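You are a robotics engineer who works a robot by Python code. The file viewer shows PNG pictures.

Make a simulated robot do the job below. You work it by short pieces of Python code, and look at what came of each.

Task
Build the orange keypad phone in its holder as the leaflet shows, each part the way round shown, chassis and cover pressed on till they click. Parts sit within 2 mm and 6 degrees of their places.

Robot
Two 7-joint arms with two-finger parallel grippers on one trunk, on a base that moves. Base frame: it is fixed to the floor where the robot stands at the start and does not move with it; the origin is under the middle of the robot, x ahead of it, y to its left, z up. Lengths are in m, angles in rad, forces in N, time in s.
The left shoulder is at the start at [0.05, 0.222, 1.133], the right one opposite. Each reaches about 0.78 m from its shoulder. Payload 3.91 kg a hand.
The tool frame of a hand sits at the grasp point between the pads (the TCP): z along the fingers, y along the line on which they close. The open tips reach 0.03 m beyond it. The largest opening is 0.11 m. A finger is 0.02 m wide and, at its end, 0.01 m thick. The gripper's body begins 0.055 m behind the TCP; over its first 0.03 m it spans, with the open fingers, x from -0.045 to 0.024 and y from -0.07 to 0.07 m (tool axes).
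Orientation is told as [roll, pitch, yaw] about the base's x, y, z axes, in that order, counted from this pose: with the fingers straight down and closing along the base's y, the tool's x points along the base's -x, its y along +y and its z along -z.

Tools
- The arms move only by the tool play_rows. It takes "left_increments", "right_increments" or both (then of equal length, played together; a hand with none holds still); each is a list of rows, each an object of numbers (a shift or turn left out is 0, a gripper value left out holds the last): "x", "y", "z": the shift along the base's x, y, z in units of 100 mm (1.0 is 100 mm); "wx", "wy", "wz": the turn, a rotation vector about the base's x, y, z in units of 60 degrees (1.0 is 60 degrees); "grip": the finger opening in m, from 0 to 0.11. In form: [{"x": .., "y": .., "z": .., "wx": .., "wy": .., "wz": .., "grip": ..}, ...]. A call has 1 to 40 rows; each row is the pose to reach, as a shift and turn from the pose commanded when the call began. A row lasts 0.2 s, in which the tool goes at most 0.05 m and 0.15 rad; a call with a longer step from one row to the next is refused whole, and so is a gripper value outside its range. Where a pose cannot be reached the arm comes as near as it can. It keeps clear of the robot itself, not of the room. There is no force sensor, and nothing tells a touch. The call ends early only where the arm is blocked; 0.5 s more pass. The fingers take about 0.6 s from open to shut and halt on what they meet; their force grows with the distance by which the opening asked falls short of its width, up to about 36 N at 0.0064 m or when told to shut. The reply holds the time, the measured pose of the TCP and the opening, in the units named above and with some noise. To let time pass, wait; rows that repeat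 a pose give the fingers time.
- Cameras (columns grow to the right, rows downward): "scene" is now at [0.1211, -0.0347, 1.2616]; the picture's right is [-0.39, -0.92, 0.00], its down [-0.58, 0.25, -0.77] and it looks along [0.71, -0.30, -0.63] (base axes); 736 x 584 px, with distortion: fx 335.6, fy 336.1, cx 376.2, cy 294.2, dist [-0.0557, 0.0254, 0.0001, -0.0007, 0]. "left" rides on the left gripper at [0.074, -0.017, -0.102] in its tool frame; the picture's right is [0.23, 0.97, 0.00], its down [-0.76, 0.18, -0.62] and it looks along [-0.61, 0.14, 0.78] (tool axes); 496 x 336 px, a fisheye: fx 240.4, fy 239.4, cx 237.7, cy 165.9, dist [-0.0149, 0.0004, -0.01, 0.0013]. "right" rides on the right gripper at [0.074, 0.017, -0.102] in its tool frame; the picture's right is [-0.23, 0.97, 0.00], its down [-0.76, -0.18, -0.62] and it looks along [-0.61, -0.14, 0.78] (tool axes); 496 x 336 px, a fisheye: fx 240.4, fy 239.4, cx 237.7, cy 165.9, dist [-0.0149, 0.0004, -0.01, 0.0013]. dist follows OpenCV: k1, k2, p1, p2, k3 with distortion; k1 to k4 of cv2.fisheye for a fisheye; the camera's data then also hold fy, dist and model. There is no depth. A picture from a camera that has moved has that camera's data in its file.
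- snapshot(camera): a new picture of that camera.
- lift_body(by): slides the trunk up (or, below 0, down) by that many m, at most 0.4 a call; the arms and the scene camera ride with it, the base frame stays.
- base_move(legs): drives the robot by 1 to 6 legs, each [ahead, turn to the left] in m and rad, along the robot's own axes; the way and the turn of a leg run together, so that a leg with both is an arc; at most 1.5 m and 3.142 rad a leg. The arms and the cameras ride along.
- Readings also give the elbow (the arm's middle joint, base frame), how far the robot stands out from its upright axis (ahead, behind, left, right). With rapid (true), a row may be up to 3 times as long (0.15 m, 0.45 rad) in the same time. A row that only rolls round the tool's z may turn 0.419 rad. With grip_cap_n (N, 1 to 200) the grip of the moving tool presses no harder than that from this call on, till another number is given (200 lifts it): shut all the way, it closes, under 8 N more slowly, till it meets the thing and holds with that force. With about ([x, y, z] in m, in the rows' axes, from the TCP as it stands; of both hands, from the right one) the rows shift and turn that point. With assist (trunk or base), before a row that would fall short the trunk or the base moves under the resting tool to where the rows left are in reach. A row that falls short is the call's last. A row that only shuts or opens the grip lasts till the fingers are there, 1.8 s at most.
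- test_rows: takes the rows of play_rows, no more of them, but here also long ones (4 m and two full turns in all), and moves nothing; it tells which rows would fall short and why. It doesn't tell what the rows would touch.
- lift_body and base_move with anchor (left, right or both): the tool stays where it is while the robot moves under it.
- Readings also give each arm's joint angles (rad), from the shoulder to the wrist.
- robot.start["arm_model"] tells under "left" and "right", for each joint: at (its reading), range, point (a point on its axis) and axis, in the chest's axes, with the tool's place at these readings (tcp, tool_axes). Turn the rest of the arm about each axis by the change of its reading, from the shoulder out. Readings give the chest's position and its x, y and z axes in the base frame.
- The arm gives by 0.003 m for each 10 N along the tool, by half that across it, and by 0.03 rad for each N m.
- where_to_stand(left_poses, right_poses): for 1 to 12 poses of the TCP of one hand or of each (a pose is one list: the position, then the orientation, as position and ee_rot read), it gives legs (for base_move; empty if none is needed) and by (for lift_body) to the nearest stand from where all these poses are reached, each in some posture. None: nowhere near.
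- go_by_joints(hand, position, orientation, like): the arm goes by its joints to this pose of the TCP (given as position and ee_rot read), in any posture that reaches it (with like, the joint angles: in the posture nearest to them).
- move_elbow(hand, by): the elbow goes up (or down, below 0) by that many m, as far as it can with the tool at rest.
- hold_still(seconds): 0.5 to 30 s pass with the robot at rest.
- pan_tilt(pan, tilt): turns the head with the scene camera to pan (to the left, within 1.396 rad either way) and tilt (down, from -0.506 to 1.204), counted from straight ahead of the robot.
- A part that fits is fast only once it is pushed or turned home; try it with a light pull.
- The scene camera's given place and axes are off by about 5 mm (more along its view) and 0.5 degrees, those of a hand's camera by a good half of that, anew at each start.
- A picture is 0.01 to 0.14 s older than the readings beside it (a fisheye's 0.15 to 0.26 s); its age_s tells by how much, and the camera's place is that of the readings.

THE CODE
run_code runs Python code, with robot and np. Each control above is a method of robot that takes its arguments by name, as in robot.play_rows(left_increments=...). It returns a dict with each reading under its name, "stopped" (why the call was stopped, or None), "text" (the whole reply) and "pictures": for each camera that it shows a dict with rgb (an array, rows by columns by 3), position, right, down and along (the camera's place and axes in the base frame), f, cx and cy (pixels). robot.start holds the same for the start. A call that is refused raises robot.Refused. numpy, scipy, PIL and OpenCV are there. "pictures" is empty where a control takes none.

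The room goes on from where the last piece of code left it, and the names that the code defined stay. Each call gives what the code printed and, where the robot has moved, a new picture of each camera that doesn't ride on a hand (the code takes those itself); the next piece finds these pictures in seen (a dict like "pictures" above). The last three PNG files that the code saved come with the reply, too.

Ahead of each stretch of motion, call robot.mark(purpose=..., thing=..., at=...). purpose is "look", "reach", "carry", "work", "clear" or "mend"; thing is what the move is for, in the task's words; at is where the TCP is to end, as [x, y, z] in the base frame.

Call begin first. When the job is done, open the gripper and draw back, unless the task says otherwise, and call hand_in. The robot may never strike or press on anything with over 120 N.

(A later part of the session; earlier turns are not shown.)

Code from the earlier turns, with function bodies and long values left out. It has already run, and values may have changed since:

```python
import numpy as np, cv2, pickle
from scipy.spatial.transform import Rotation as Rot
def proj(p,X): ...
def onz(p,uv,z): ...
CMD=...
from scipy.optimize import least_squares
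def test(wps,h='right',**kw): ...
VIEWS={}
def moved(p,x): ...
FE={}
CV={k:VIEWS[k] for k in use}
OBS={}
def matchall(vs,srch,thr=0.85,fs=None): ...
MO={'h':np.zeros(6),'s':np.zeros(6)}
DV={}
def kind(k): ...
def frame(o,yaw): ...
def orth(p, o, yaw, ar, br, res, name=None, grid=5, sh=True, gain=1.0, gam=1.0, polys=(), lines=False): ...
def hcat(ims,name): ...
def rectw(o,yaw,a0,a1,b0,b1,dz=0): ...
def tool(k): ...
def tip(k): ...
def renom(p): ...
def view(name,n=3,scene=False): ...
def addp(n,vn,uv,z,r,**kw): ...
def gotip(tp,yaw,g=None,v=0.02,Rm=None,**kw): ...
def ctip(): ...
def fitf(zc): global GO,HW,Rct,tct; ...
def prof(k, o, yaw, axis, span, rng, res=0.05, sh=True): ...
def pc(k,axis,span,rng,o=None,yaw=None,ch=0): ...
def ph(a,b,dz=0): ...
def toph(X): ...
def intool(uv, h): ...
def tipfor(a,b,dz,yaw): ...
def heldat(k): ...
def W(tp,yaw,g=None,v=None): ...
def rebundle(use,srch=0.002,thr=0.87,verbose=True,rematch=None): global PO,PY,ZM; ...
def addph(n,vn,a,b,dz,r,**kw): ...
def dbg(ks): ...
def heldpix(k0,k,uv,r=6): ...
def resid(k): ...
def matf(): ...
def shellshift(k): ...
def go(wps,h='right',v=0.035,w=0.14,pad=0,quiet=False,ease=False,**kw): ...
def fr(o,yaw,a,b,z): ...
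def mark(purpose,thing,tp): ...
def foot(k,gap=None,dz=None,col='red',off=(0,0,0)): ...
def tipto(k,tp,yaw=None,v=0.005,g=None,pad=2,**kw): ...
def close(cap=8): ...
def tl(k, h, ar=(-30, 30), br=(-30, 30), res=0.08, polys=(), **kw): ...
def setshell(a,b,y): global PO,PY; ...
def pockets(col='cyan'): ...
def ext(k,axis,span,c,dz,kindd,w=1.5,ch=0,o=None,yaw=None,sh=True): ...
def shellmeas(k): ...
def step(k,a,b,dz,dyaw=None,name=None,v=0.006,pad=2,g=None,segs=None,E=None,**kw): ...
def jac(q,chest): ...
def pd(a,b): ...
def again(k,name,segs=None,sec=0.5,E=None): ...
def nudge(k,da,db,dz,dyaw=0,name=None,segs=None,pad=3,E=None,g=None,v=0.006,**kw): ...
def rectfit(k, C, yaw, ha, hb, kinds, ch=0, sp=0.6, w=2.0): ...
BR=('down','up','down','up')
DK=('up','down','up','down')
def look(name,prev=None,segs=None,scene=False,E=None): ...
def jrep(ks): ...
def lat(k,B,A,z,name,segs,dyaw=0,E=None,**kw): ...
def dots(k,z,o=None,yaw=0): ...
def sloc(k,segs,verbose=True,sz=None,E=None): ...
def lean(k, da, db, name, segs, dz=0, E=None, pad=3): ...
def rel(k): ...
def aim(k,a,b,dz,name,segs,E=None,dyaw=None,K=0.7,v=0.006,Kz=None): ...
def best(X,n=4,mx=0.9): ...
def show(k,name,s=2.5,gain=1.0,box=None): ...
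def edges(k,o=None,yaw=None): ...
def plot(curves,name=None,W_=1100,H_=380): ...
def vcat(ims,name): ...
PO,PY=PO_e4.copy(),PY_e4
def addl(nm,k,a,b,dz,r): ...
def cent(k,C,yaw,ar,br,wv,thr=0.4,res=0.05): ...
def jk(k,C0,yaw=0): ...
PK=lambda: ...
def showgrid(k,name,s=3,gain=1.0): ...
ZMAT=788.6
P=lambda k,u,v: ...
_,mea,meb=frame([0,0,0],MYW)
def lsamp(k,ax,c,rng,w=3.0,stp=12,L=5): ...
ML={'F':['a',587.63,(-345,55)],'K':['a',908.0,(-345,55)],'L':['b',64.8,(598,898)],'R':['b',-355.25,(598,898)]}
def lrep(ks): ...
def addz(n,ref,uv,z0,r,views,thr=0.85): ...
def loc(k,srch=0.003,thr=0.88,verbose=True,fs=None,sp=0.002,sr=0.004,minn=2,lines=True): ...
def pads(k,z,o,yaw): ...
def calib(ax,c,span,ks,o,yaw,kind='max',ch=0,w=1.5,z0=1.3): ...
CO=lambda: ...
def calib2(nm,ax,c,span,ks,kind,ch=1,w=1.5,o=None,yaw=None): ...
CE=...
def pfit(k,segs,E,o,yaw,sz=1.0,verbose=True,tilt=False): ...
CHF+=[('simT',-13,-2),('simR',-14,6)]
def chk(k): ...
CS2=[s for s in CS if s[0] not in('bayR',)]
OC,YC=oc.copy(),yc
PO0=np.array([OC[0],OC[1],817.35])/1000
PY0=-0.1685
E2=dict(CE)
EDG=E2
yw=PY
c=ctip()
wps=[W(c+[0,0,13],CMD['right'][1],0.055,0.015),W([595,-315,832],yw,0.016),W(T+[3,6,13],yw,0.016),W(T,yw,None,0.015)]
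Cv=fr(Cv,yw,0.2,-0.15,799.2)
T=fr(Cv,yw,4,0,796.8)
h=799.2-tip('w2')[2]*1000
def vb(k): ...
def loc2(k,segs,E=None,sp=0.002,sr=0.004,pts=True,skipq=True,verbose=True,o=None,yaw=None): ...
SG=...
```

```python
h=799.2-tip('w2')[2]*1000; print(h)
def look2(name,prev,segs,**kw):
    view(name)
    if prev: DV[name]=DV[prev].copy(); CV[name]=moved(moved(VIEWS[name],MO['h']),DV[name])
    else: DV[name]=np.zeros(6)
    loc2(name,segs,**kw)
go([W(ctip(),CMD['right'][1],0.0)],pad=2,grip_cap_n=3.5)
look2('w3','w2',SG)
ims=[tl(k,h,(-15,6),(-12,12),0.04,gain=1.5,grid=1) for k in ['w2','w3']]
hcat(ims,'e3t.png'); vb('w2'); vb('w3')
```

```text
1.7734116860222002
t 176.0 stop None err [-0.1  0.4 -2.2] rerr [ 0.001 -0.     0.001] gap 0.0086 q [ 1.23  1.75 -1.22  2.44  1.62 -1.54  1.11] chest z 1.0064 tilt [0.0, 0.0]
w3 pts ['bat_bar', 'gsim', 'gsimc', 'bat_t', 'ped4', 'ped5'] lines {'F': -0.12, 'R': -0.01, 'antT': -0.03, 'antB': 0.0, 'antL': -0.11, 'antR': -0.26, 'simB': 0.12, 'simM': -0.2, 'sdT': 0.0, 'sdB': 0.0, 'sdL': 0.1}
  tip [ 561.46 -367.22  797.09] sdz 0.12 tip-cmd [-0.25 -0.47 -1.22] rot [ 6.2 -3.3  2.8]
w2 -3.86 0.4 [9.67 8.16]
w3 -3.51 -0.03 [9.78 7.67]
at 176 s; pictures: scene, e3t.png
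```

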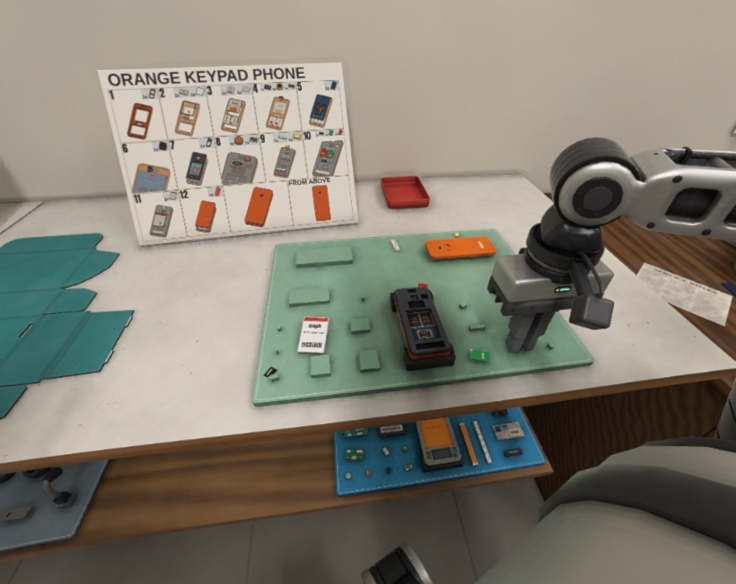

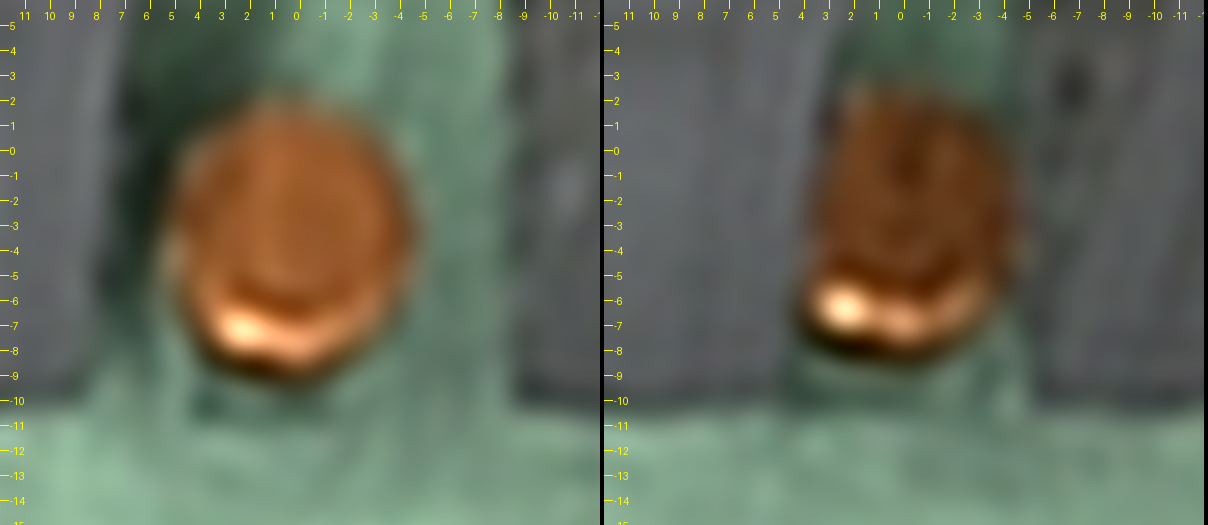

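```python
HELD=np.array([2.85,0,-3.2]); setshell(0,0,0)
T=tipfor(36.88,-14.88,4.0,PY)-np.array([-0.3,0.6,0.7]); c=ctip()
wps=[W(c+[0,0,22],CMD['right'][1],None,0.02),W([590,-345,833],PY),W(T+[-8,-6,11],PY),W(T,PY,None,0.012)]
print(test(wps))
mark('carry','vibrator',tipfor(36.88,-14.88,0.8,PY))
go(wps,pad=3)
TOPC=[('simB',2,13),('simB',-13,-2),('simM',-12,6),('sdT',-6,6),('sdB',-6,6),('sdL',-31,-23),('sdR',-31,-23),('spB',-8,8),('spL',17,26),('spR',17,24),('bayT',-14,14),('bayR',-38,-20),('bayR',-20,8)]
look('w4',None,TOPC)
showgrid('w4','e1.png',2.5)
CP=lambda:[(rectw(PO,PY,*r),'cyan') for r in [(32,41.75,-19.7,-10.05),(15.5,29.4,-10.9,10.9),(47.35,54.2,-5.88,5.88),(-54.65,-45.55,-18.03,18.03)]]
orth(CV['w4'],PO,PY,(5,60),(-35,28),0.07,name='e4o.png',gain=2,polys=CP())
tl('w4',h); vb('w4')
```

```text
every row is in reach
t 178.5 stop None err [-1.3  1.2 -0.5] rerr [ 0.001 -0.     0.001] gap 0.0086 q [ 1.34  1.18 -1.18  2.06  1.57 -1.76  1.28] chest z 1.0078 tilt [0.0, 0.0]
w4 12  med 0.24 tip [ 668.28 -279.64  821.7 ] tip-cmd [-1.8  -0.12  1.05] rot [0.6 1.4 1.6] read-cmd [-1.3  1.2 -0.5] bad []
shell shift [0.38 0.07 0.09] -0.0061 res simB:-0.00 simB:0.02 simM:-0.02 sdT:-0.02 sdB:0.00 sdL:0.02 sdR:-0.04 spB:-0.22 spL:0.13 spR:-0.05 bayT:0.18 bayR:0.10 bayR:-0.14
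HELD at [ 35.24 -15.7    7.47] 4.27 [0.0003 0.0015 0.0078]
w4 -3.27 -0.25 [10.43  7.57]
at 179 s; pictures: scene, e1.png, e4o.png
```

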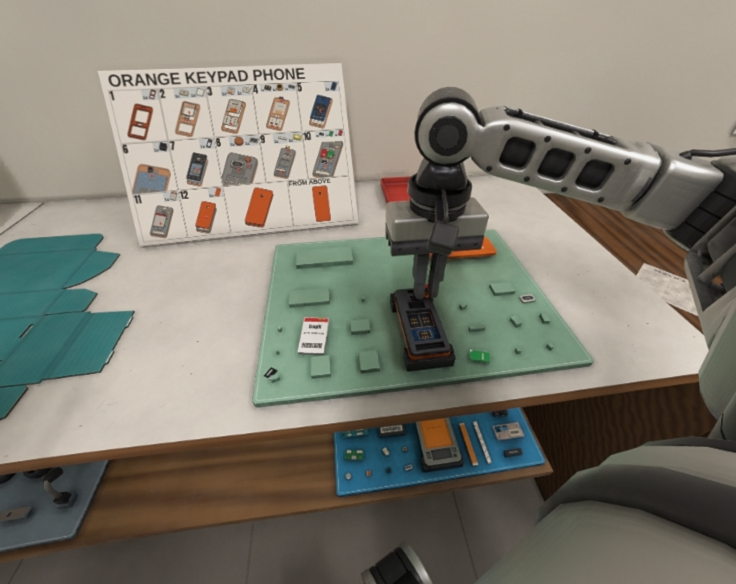

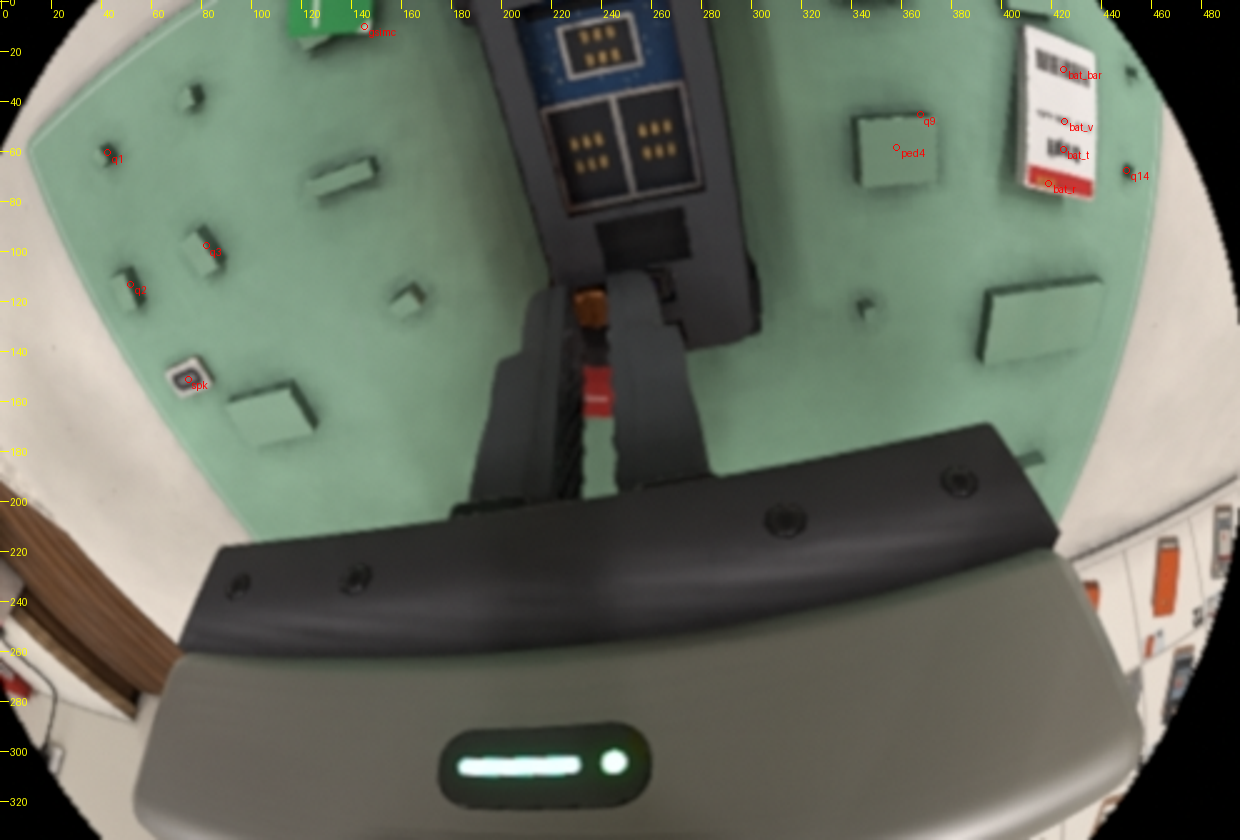

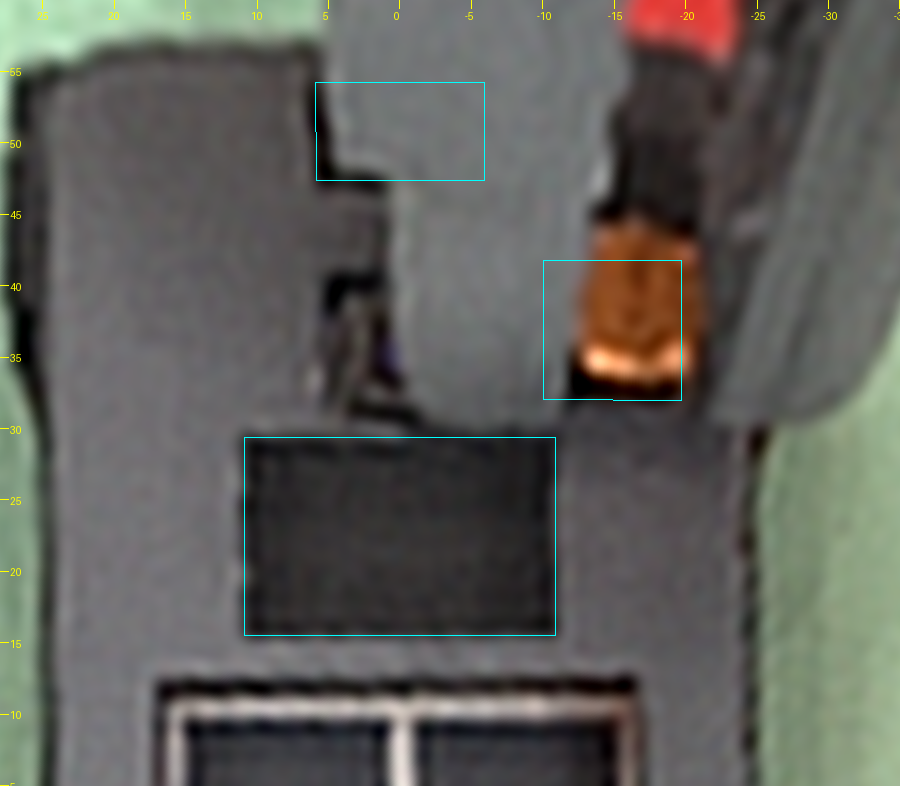

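```python
for n in ['simT','simB','simL','simM','simR','sdT','sdB','sdL','sdR']: pass
EDG['bayT']=('a',12.65,0,'up',0); EDG['spB']=('a',15.4,0,'down',0)
VBF=[('simB',-13,13),('simM',-12,6),('spB',-8,0),('spB',0,8),('spL',17,26),('spR',17,24),('bayT',-14,0),('bayT',0,14),('bayR',-38,-20),('bayR',-20,8)]
setshell(0,0,0); sloc('w4',VBF); SER=['w4']; print(rel('w4'))
aim('w4',36.85,-14.88,0.9,'w5',VBF)
orth(CV['w5'],PO,PY,(20,55),(-35,12),0.05,name='e4o.png',gain=2,polys=CP())
```

```text
shell shift [0.32 0.07 0.  ] -0.0057 res simB:0.08 simM:-0.02 spB:0.02 spB:-0.06 spL:0.14 spR:-0.08 bayT:0.05 bayT:-0.10 bayR:0.11 bayR:-0.14
[ 35.29 -15.72   4.35]
aim [ 1.56  0.84 -3.45]
w5 11  med 0.31 tip [ 670.19 -278.94  818.  ] tip-cmd [-1.58  0.01  0.8 ] rot [ 1.3 -0.1  0.7] read-cmd [-2.4  0.7 -1.5] bad []
shell shift [ 0.3   0.18 -0.04] -0.0064 res simB:0.08 simM:0.01 spB:-0.00 spB:-0.00 spL:0.03 spR:-0.01 bayT:0.02 bayT:-0.10 bayR:0.06 bayR:-0.10
HELD at [ 37.07 -14.78   3.89] 0.69 [0.0013 0.0002 0.0071]
tilt [0.0, 0.0] 179.4
at 179 s; pictures: scene, e4o.png
```

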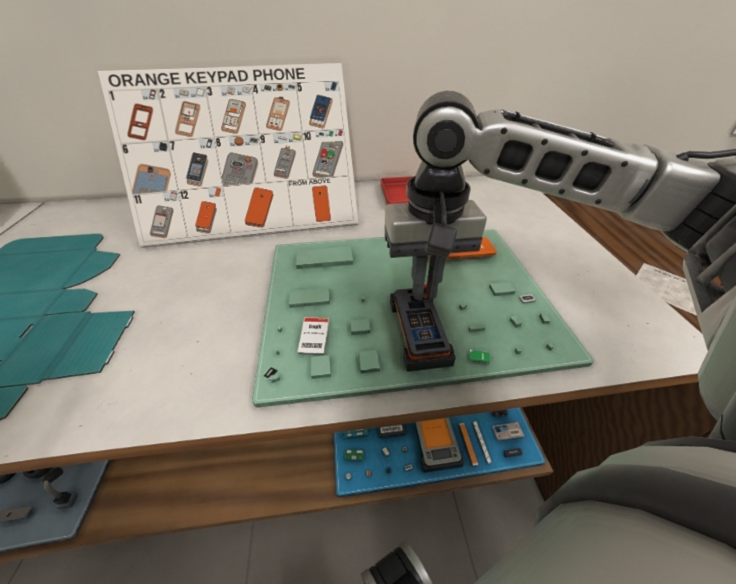

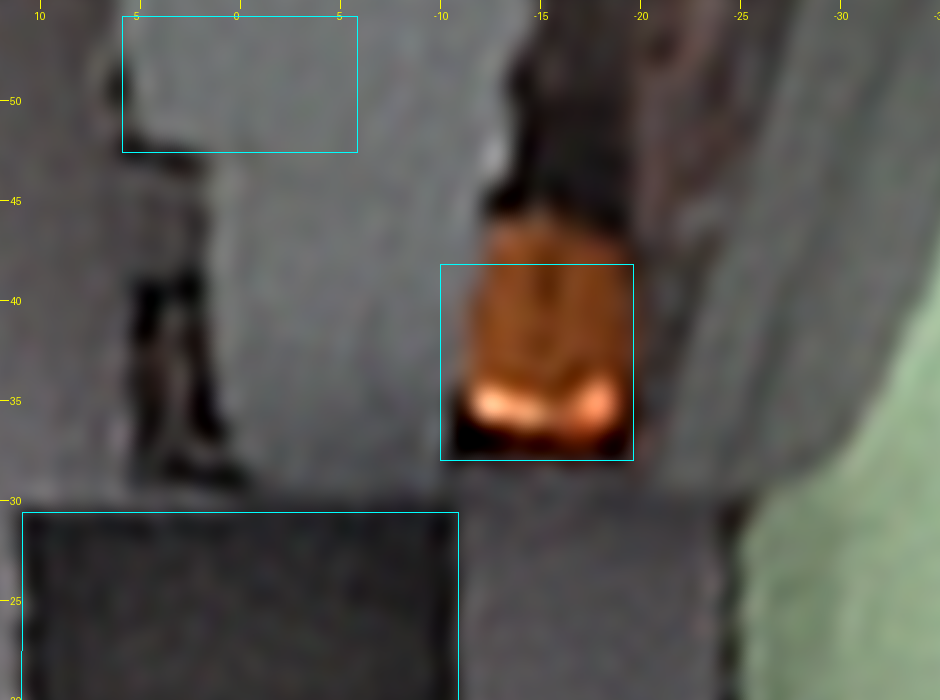

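```python
mark('clear','vibrator',ctip())
go([W(ctip(),CMD['right'][1],0.0135)],pad=2)
look('w6','w5',VBF)
orth(CV['w6'],PO,PY,(20,55),(-35,12),0.05,name='e4o.png',gain=2,polys=CP())
```

```text
t 180.4 stop None err [-2.4  0.6 -1.5] rerr [ 0.001 -0.     0.001] gap 0.0137 q [ 1.33  1.18 -1.18  2.06  1.56 -1.76  1.27] chest z 1.0078 tilt [0.0, 0.0]
w6 11  med 0.33 tip [ 670.15 -279.03  818.15] tip-cmd [-1.61 -0.08  0.95] rot [1.  0.6 1.2] read-cmd [-2.4  0.6 -1.5] bad []
shell shift [ 0.35  0.23 -0.13] -0.0032 res simB:0.06 simM:-0.03 spB:0.01 spB:0.01 spL:-0.00 spR:0.06 bayT:0.01 bayT:-0.10 bayR:0.10 bayR:-0.13
HELD at [ 36.97 -15.04   4.13] 0.93 [0.0009 0.0007 0.0044]
at 180 s; pictures: scene, e4o.png
```

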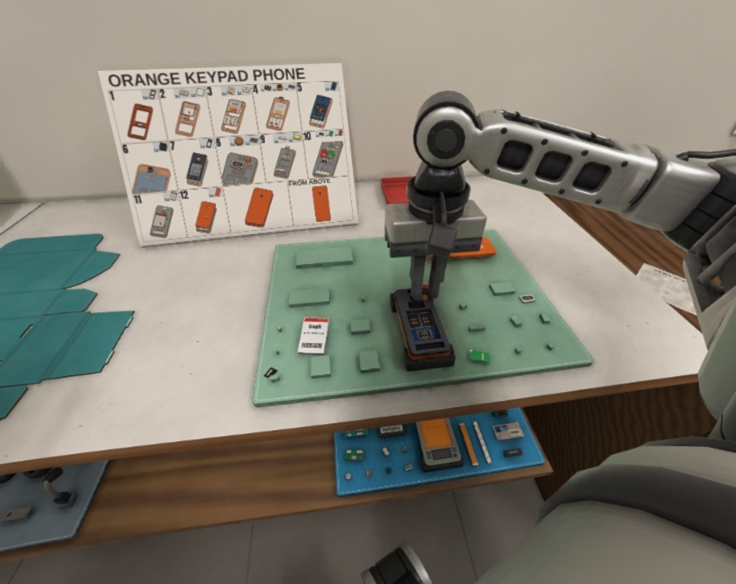

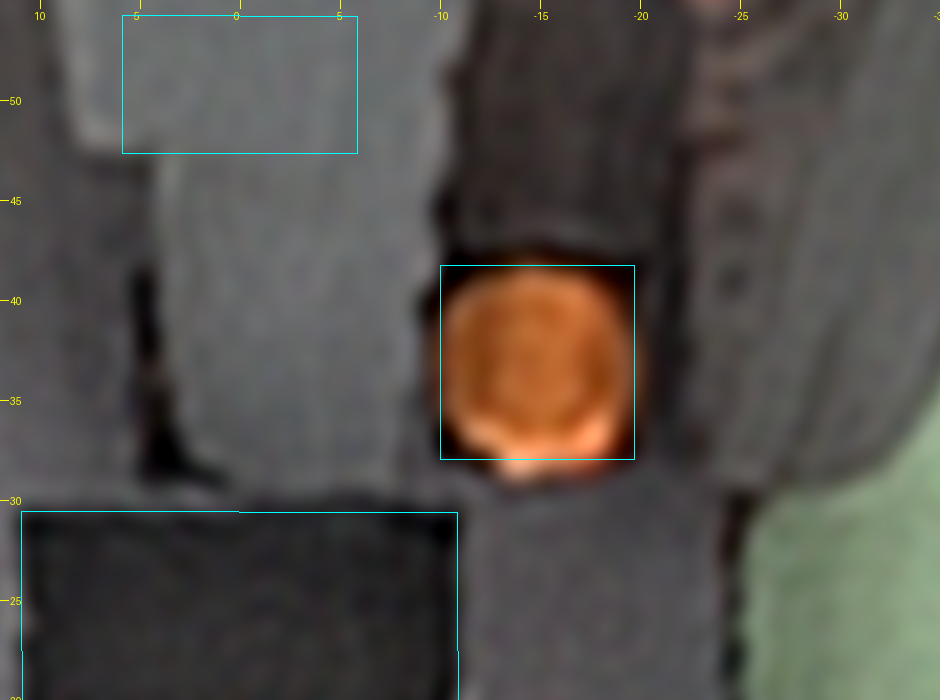

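```python
print((onz(CV['w4'],np.array([[91,163],[116,154],[124,170],[103,178.]]),0.7956)*1000).round(0))
Cs,ys,ha,hb=rectfit('l1',[641.2,-442.3,793],-0.12,6.5,10.5,BR,ch=0,w=1.5)
yw=ys; T=fr(Cs,yw,2,0,803)+[0,0.3,0.8]
c=ctip()
wps=[W(c+[0,0,9],CMD['right'][1],0.0135,0.015),W([662,-350,830],yw,0.028),W(T+[1,8,14],yw,0.028),W(T,yw,None,0.015)]
print(test(wps))
mark('reach','speaker',[T[0],T[1],790.5])
r=go(wps,pad=2,grip_cap_n=20)
look('s1')
showgrid('s1','e1.png',2.5)
orth(CV['s1'],Cs/1000,yw,(-20,30),(-35,35),0.08,name='e1o.png',polys=foot('s1',dz=793),gain=1.2)
```

```text
[[ 660. -430.  796.]
 [ 663. -396.  796.]
 [ 682. -401.  796.]
 [ 680. -431.  796.]]
l1 C [ 641.02 -442.16  793.  ] yaw -0.1227 size 13.5 21.28 {'+a': (6.71, 6.79), '-a': (-6.72, -6.78), '+b': (10.62, 10.66), '-b': (-10.62, -10.66)}
every row is in reach
t 182.7 stop None err [ 1.5 -0.2 -1.1] rerr [ 0.003 -0.002  0.002] gap 0.0277 q [ 1.2   1.7  -1.18  2.03  1.62 -1.57  0.71] chest z 1.0078 tilt [0.0, 0.0]
s1 1 R med 0.01 tip [ 644.22 -441.44  803.59] tip-cmd [ 1.22  0.67 -0.21] rot [ 0.3 -0.3  1. ] read-cmd [ 1.5 -0.2 -1.1] bad []
at 183 s; pictures: scene, e1.png, e1o.png
```

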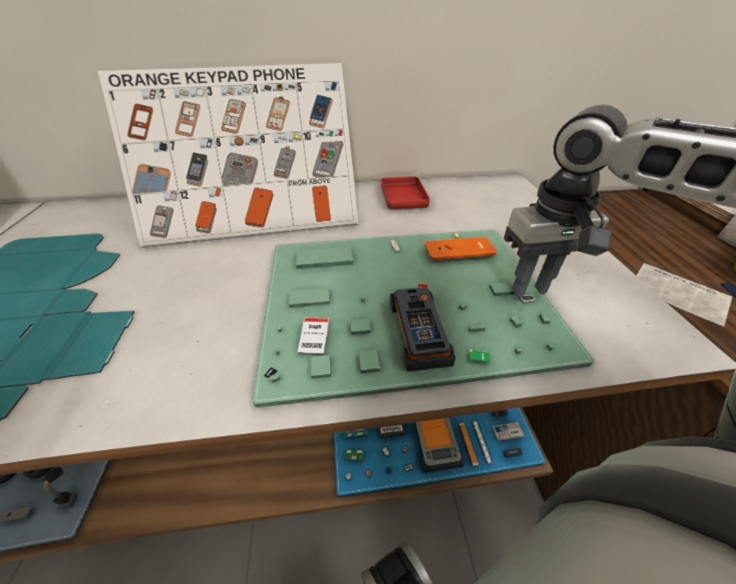

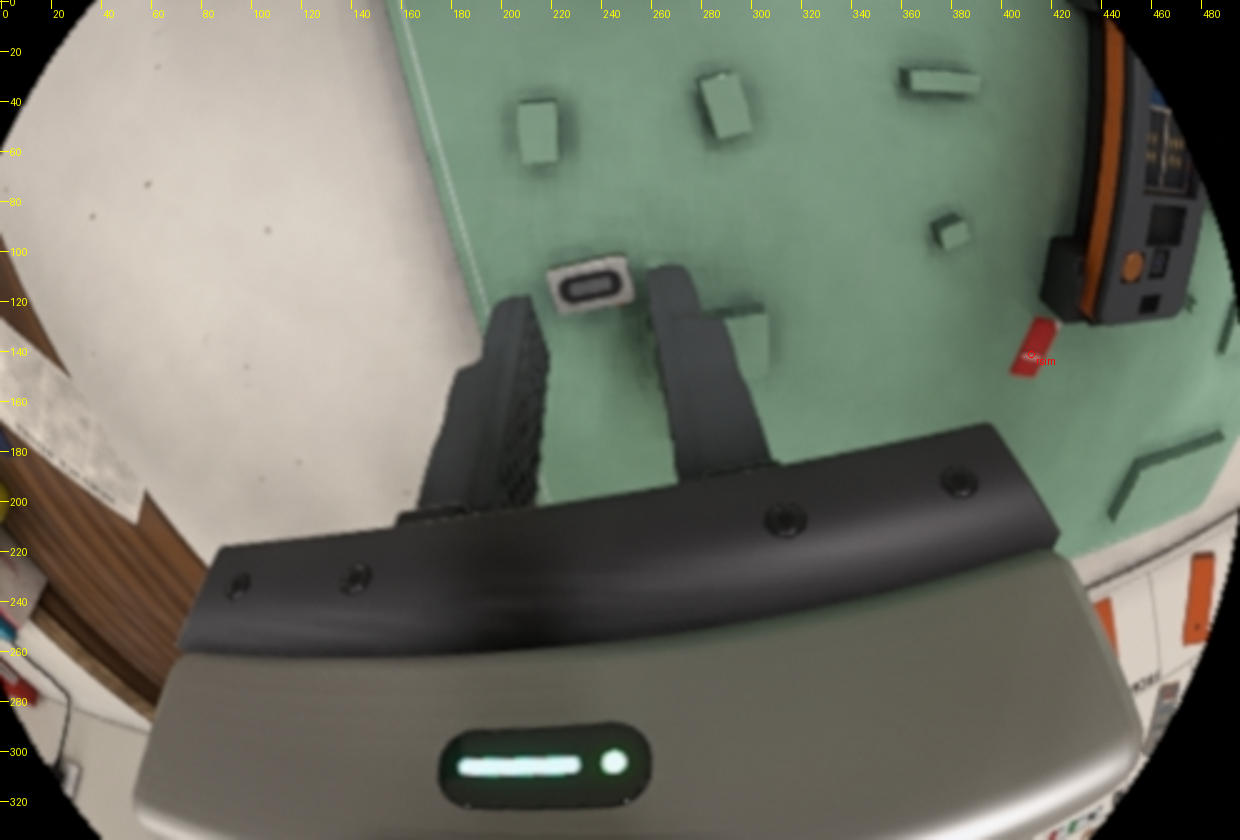

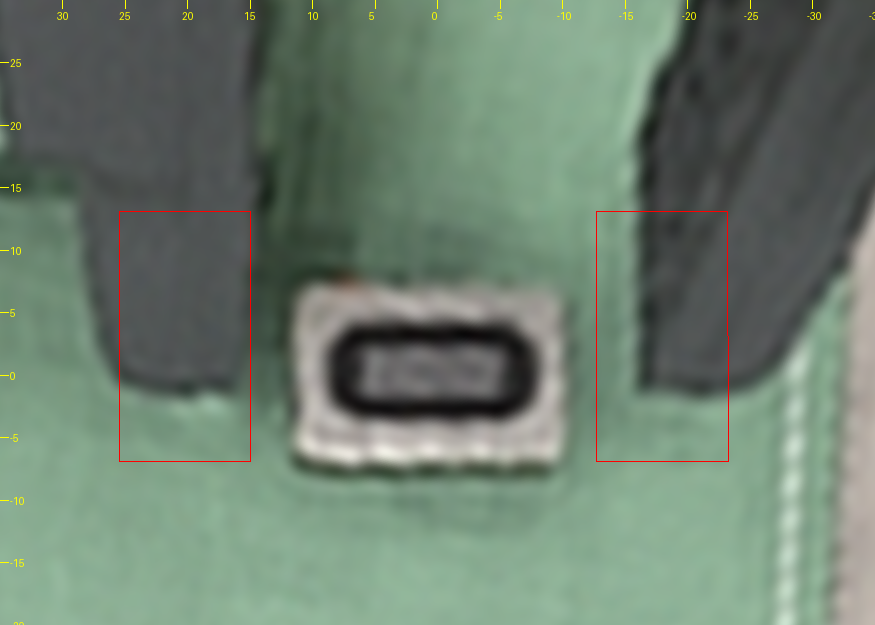

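```python
setshell(0.15,0.05,-0.002)
SG2=[('spB',-8,8),('spR',17,26),('spL',17,26),('simM',-12,6),('simB',2,13),('ldR',48.5,52),('ldT',-4,4),('ldB',-4,4)]
loc2('s1',SG2)
C2,y2,_,_=rectfit('s1',Cs,yw,3.8,8.4,DK,ch=0,w=1.2); rectfit('l1',Cs,yw,3.8,8.4,DK,ch=0,w=1.2); rectfit('s1',Cs,yw,7,10.6,BR,ch=0,w=1.5)
ks=['s1','l1','c1','m7','h14','w4','w6','b4']
obs=[]
for k in ks:
    a_,b_,_=cent(k,Cs,yw,(-5,5),(-9.5,9.5),[-1,-1,0],thr=0.55,res=0.1); X=fr(Cs,yw,a_,b_,793); d=X-CV[k]['position']*1000; obs.append((X[:2],d[:2]/-d[2]))
A=np.vstack([np.c_[np.eye(2),s_] for x_,s_ in obs]); y=np.concatenate([x_ for x_,s_ in obs]); x=np.linalg.lstsq(A,y,rcond=None)[0]; print(x,(y-A@x).round(2))
```

```text
s1 pts ['rsim'] lines {'R': -0.02, 'spB': 0.15, 'spR': 0.03, 'spL': -0.02, 'simM': -0.17, 'simB': -0.03, 'ldR': 0.07, 'ldT': -0.04, 'ldB': 0.06}
  tip [ 643.79 -441.33  803.81] sdz 0.37 tip-cmd [0.78 0.78 0.01] rot [2.  1.7 0.3]
s1 C [ 640.98 -441.84  793.  ] yaw -0.132 size 7.64 16.59 {'+a': (3.83, 3.81), '-a': (-3.79, -3.85), '+b': (8.33, 8.23), '-b': (-8.22, -8.4)}
l1 C [ 641.08 -442.15  793.  ] yaw -0.118 size 7.97 16.16 {'+a': (3.98, 4.0), '-a': (-3.98, -3.98), '+b': (8.07, 8.09), '-b': (-8.11, -8.05)}
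s1 C [ 640.73 -441.46  793.  ] yaw -0.116 size 13.94 21.19 {'+a': (6.84, 7.12), '-a': (-6.97, -6.95), '+b': (10.4, 10.76), '-b': (-10.63, -10.59)}
[ 641.02331677 -441.88851064   -0.23420005] [ 0.18  0.04  0.19  0.22  0.06  0.01 -0.4  -0.19 -0.1  -0.04  0.1  -0.11  0.09 -0.21 -0.11  0.29]
at 183 s; pictures: none, as the robot has not moved
```

```python
Cs=np.array([641.05,-441.85,792.8]); FE['spk']['gone']=True
T=fr(Cs,-0.122,0.3,0,790.5)
tipto('s1',T,yaw=-0.122,v=0.01,pad=2)
look2('s2','s1',SG2)
h=792.8-tip('s2')[2]*1000; print(h)
tl('s2',h,(-16,16),(-24,24),0.05,gain=1.2,name='e3t.png'); rectfit('s2_t',[0,0,h],0,3.8,8.3,DK,ch=0,w=1.6)
```

```text
move [ -2.44  -0.56 -13.31]
t 183.6 stop None err [ 0.5 -0.4 -0.7] rerr [ 0.001 -0.002  0.001] gap 0.0277 q [ 1.18  1.7  -1.21  2.04  1.6  -1.52  0.71] chest z 1.0078 tilt [0.0, 0.0]
s2 pts ['rsim'] lines {'R': 0.21, 'spB': 0.3, 'spR': 0.03, 'spL': -0.08, 'simM': -0.12, 'simB': -0.93, 'ldR': 0.1, 'ldT': -0.01, 'ldB': 0.16}
  tip [ 640.03 -442.02  791.07] sdz 0.52 tip-cmd [-0.54  0.64  0.58] rot [ 0.5  0.9 -5.6]
1.726786607823101
s2_t C [0.25 0.24 1.73] yaw -0.012 size 7.74 16.25 {'+a': (3.88, 3.88), '-a': (-3.86, -3.86), '+b': (8.12, 8.12), '-b': (-8.05, -8.21)}
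at 184 s; pictures: scene, e3t.png
```

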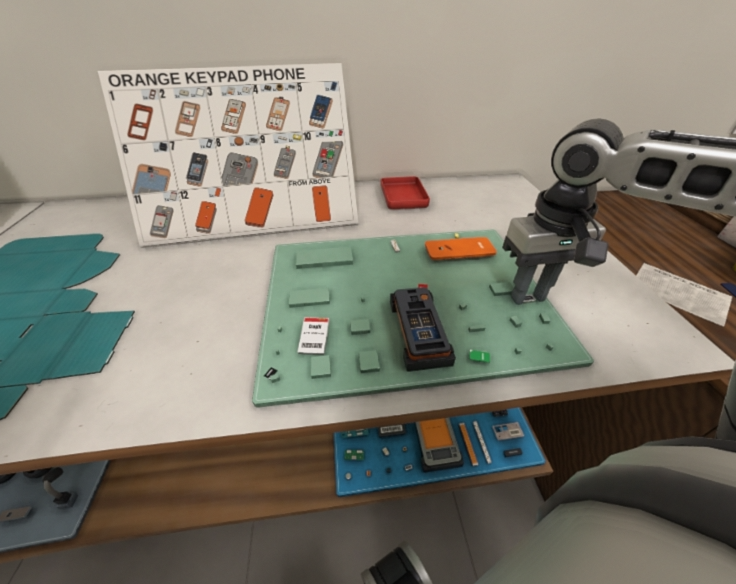

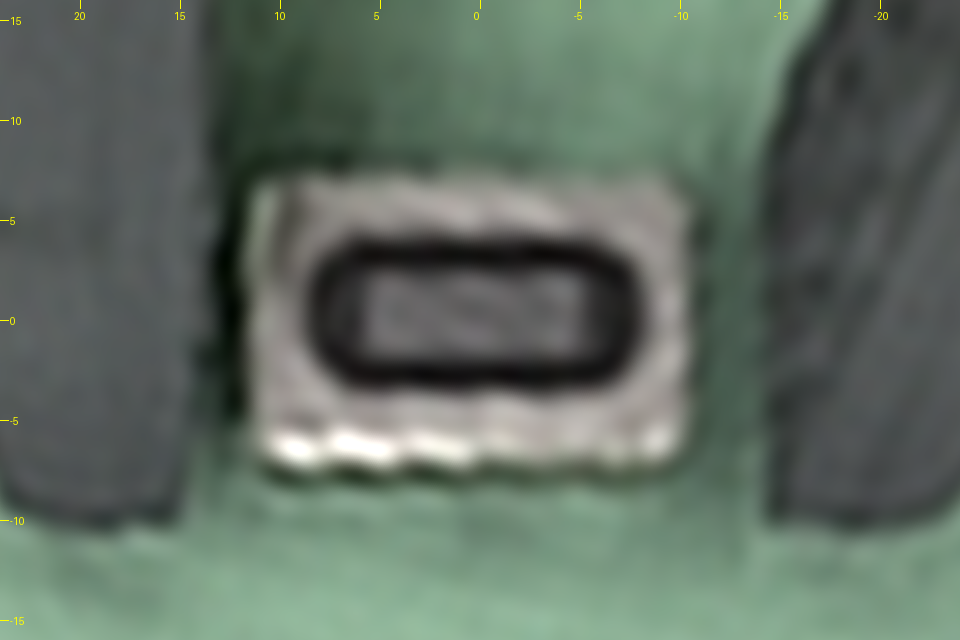

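```python
go([W(ctip(),CMD['right'][1],0.0)],pad=2,grip_cap_n=4.5)
look2('s3','s2',SG2)
h=2.0
for k in ['s2','s3']:
    im=tl(k,h,(-16,16),(-24,24),0.05,gain=1.2,name='e3t.png'); rectfit(k+'_t',[0,0,h],0,3.8,8.2,DK,ch=0,w=1.6)
```

```text
t 184.8 stop None err [ 0.6 -0.5 -0.7] rerr [ 0.003 -0.002  0.001] gap 0.0218 q [ 1.18  1.7  -1.21  2.04  1.6  -1.52  0.71] chest z 1.0078 tilt [0.0, 0.0]
s3 pts ['rsim'] lines {'R': -0.0, 'spB': 0.23, 'spR': 0.09, 'spL': -0.01, 'simM': -0.34, 'ldR': 0.18, 'ldT': -0.1, 'ldB': 0.02}
  tip [ 640.85 -442.18  790.51] sdz 0.41 tip-cmd [0.28 0.48 0.02] rot [ 2.5  2.1 -1.4]
s2_t C [0.1  0.28 2.  ] yaw -0.0112 size 7.73 16.21 {'+a': (3.88, 3.86), '-a': (-3.86, -3.86), '+b': (8.11, 8.13), '-b': (-8.03, -8.15)}
s3_t C [0.37 0.03 2.  ] yaw 0.0129 size 7.8 16.39 {'+a': (3.93, 3.87), '-a': (-3.95, -3.85), '+b': (8.21, 8.39), '-b': (-8.34, -7.84)}
at 185 s; pictures: scene, e3t.png
```

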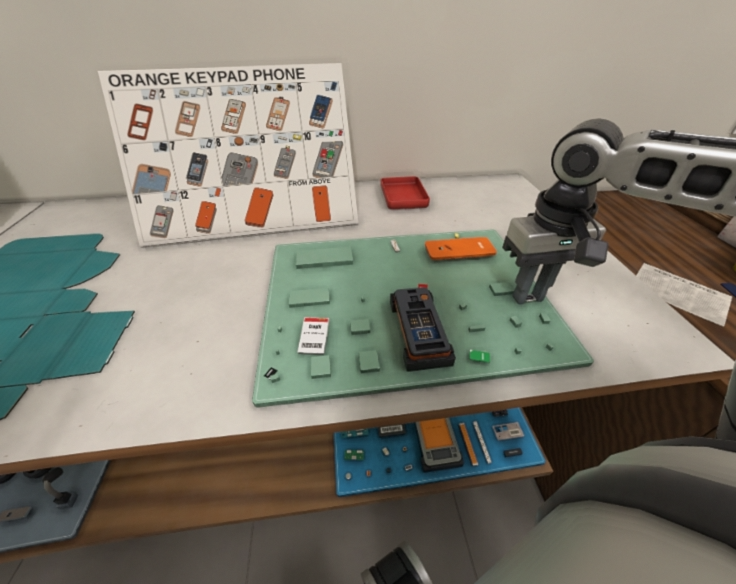

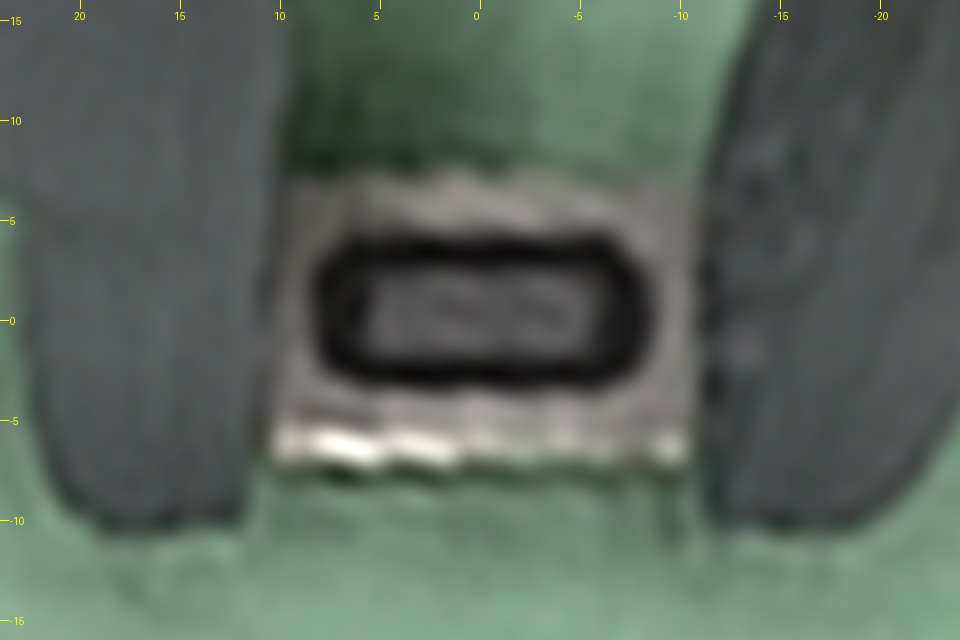

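```python
HELD=np.array([-0.1,0,-2.5]); setshell(0.25,0.1,-0.003)
T=tipfor(22.45,0,5.5,PY)-np.array([-1.0,0.3,0.8]); c=ctip()
wps=[W(c+[-1,0,22],CMD['right'][1],None,0.02),W([645,-390,832],PY),W(T+[-1,-14,11],PY),W(T,PY,None,0.012)]
print(test(wps))
mark('carry','speaker',tipfor(22.45,0,0.8,PY))
go(wps,pad=3)
SPF=[('simB',2,13),('simB',-13,-2),('simM',-12,4),('sdT',-6,6),('sdB',-6,6),('sdL',-31,-23),('sdR',-31,-23),('bayT',-10,10),('bayR',-38,-20),('bayR',-20,5)]
look('s4',None,SPF)
orth(CV['s4'],PO,PY,(0,50),(-30,30),0.06,name='e4o.png',gain=1.6,polys=CP())
tl('s4',h,(-16,16),(-24,24),0.05,gain=1.4,name='e3t.png'); rectfit('s4_t',[0,0,h],0,3.8,8.2,DK,ch=0,w=1.6)
```

```text
every row is in reach
t 187.5 stop None err [-0.9  1.6 -3.4] rerr [-0.002 -0.004  0.002] gap 0.0218 q [ 1.34  1.14 -1.18  2.11  1.58 -1.78  1.37] chest z 1.0074 tilt [0.0, 0.0]
s4 16 F med 0.27 tip [ 655.25 -260.37  822.33] tip-cmd [-1.15  1.28  0.28] rot [-1.8 -1.6  1.2] read-cmd [-0.9  1.6 -3.4] bad ['bat_bar']
shell shift [ 0.31  0.1  -0.2 ] -0.005 res simB:0.07 simB:0.02 simM:-0.01 sdT:0.02 sdB:0.02 sdL:-0.01 sdR:-0.03 bayT:-0.36 bayR:0.03 bayR:0.03
HELD at [22.07  0.99  7.68] 5.18 [-0.0015 -0.0019  0.0032]
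s4_t C [0.37 0.01 2.  ] yaw 0.0214 size 7.82 16.56 {'+a': (3.93, 3.89), '-a': (-3.95, -3.87), '+b': (8.31, 8.29), '-b': (-8.57, -7.95)}
at 188 s; pictures: scene, e4o.png, e3t.png
```

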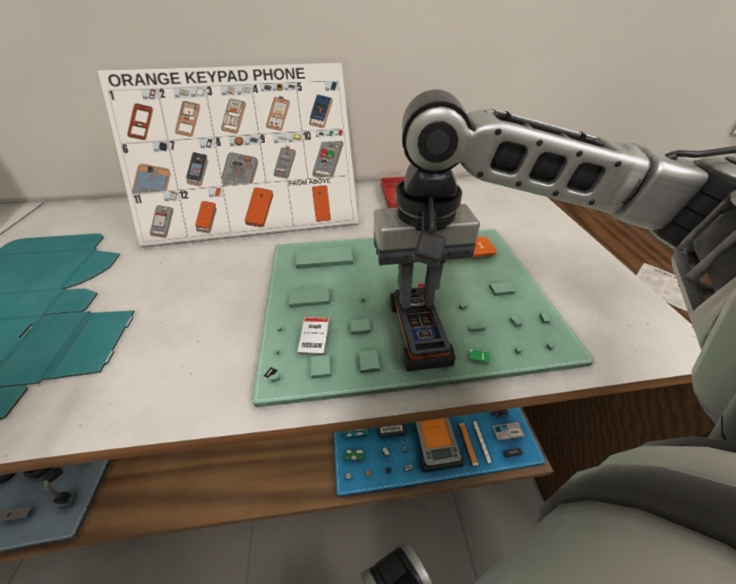

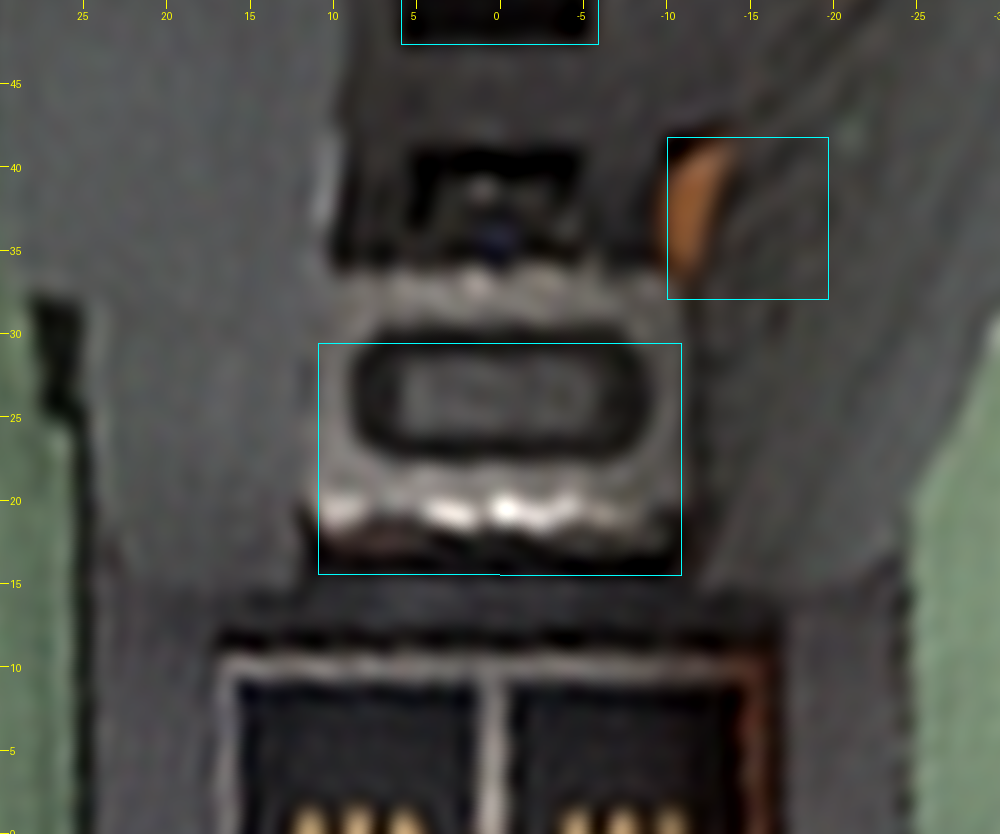

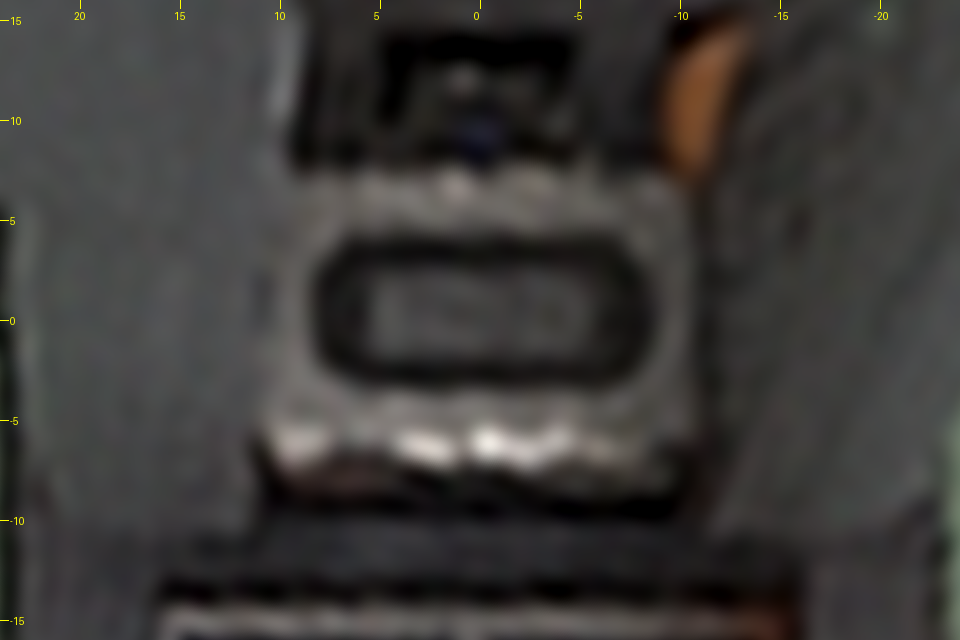

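```python
SPF=[s for s in SPF if s[0]!='bayT']
sloc('s4',SPF); SER=['s4']; print(rel('s4'))
aim('s4',22.45,0,2.1,'s5',SPF)
orth(CV['s5'],PO,PY,(5,45),(-25,25),0.05,name='e4o.png',gain=1.6,polys=CP())
```

```text
shell shift [ 0.34  0.1  -0.21] -0.0049 res simB:0.04 simB:0.00 simM:-0.01 sdT:-0.02 sdB:-0.02 sdL:-0.01 sdR:-0.02 bayR:0.02 bayR:0.03
[22.04  0.98  5.19]
aim [ 0.41 -0.98 -3.09]
s5 17 F med 0.34 tip [ 655.95 -260.97  819.12] tip-cmd [-0.69  1.7   0.16] rot [-1.1 -3.9  1.7] read-cmd [ 0.8  2.8 -2. ] bad []
shell shift [ 0.27  0.04 -0.23] -0.0042 res simB:0.05 simB:-0.02 simM:-0.04 sdT:-0.01 sdB:-0.01 sdL:0.02 sdR:-0.06 bayR:0.00 bayR:0.08
HELD at [22.9   0.55  4.5 ] 1.99 [-0.0004 -0.004   0.0029]
tilt [0.0, 0.0] 188.4
at 188 s; pictures: scene, e4o.png
```

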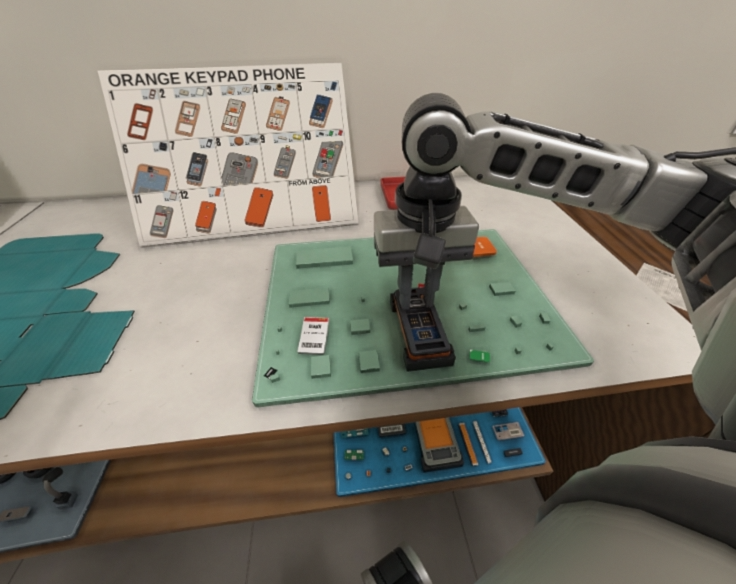

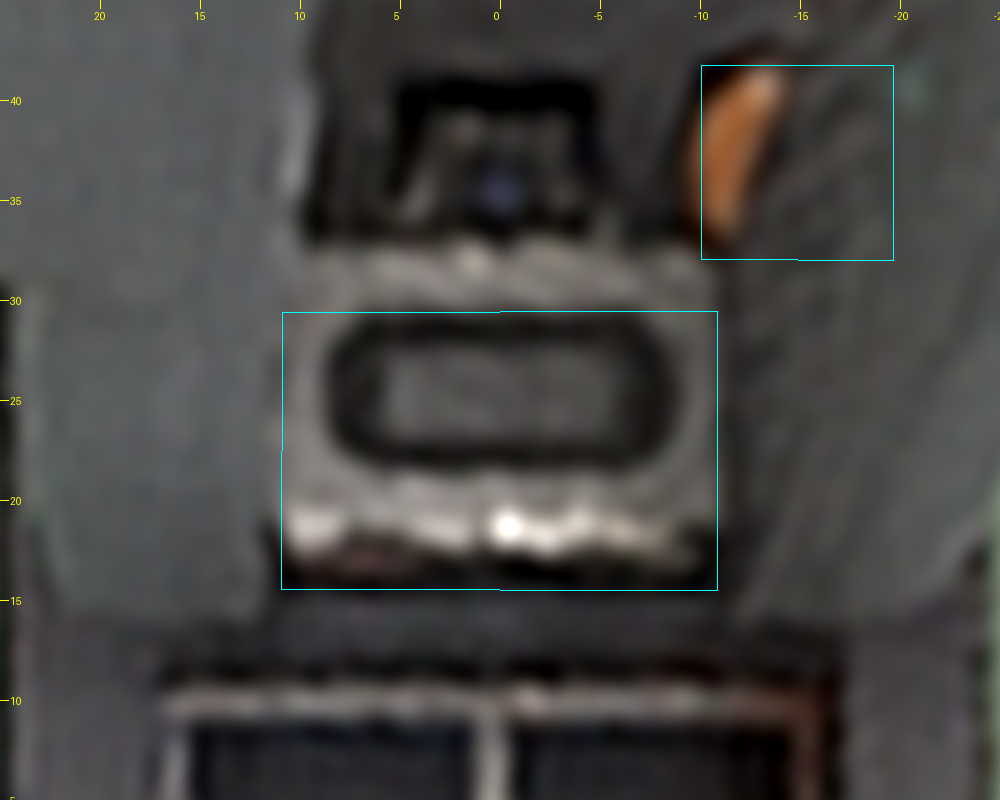

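```python
nudge('s5',-0.35,-0.75,-1.15,name='s6',segs=SPF,v=0.02); rel('s6'); SER.append('s6')
orth(CV['s6'],PO,PY,(5,45),(-25,25),0.05,name='e4o.png',gain=1.6,polys=CP())
tl('s6',h); rectfit('s6_t',[0,0,h],0,3.8,8.2,DK,ch=0,w=1.6)
```

```text
t 189.3 stop None err [ 0.5  2.8 -1.2] rerr [-0.002 -0.004  0.002] gap 0.0218 q [ 1.33  1.14 -1.19  2.11  1.57 -1.76  1.36] chest z 1.0074 tilt [0.0, 0.0]
s6 16 F med 0.29 tip [ 655.69 -261.89  818.03] tip-cmd [-0.48  1.47  0.22] rot [-1.1 -2.6  1.9] read-cmd [ 0.5  2.8 -1.2] bad []
shell shift [ 0.32  0.12 -0.26] -0.0048 res simB:0.03 simB:0.00 simM:-0.04 sdT:-0.01 sdB:-0.02 sdL:0.00 sdR:-0.04 bayR:0.02 bayR:0.06
HELD at [22.75 -0.46  3.44] 0.94 [-0.0006 -0.0027  0.0037]
s6_t C [0.37 0.03 2.  ] yaw 0.0209 size 7.87 16.31 {'+a': (3.95, 3.93), '-a': (-3.97, -3.89), '+b': (8.2, 8.28), '-b': (-8.39, -7.75)}
at 189 s; pictures: scene, e4o.png
```

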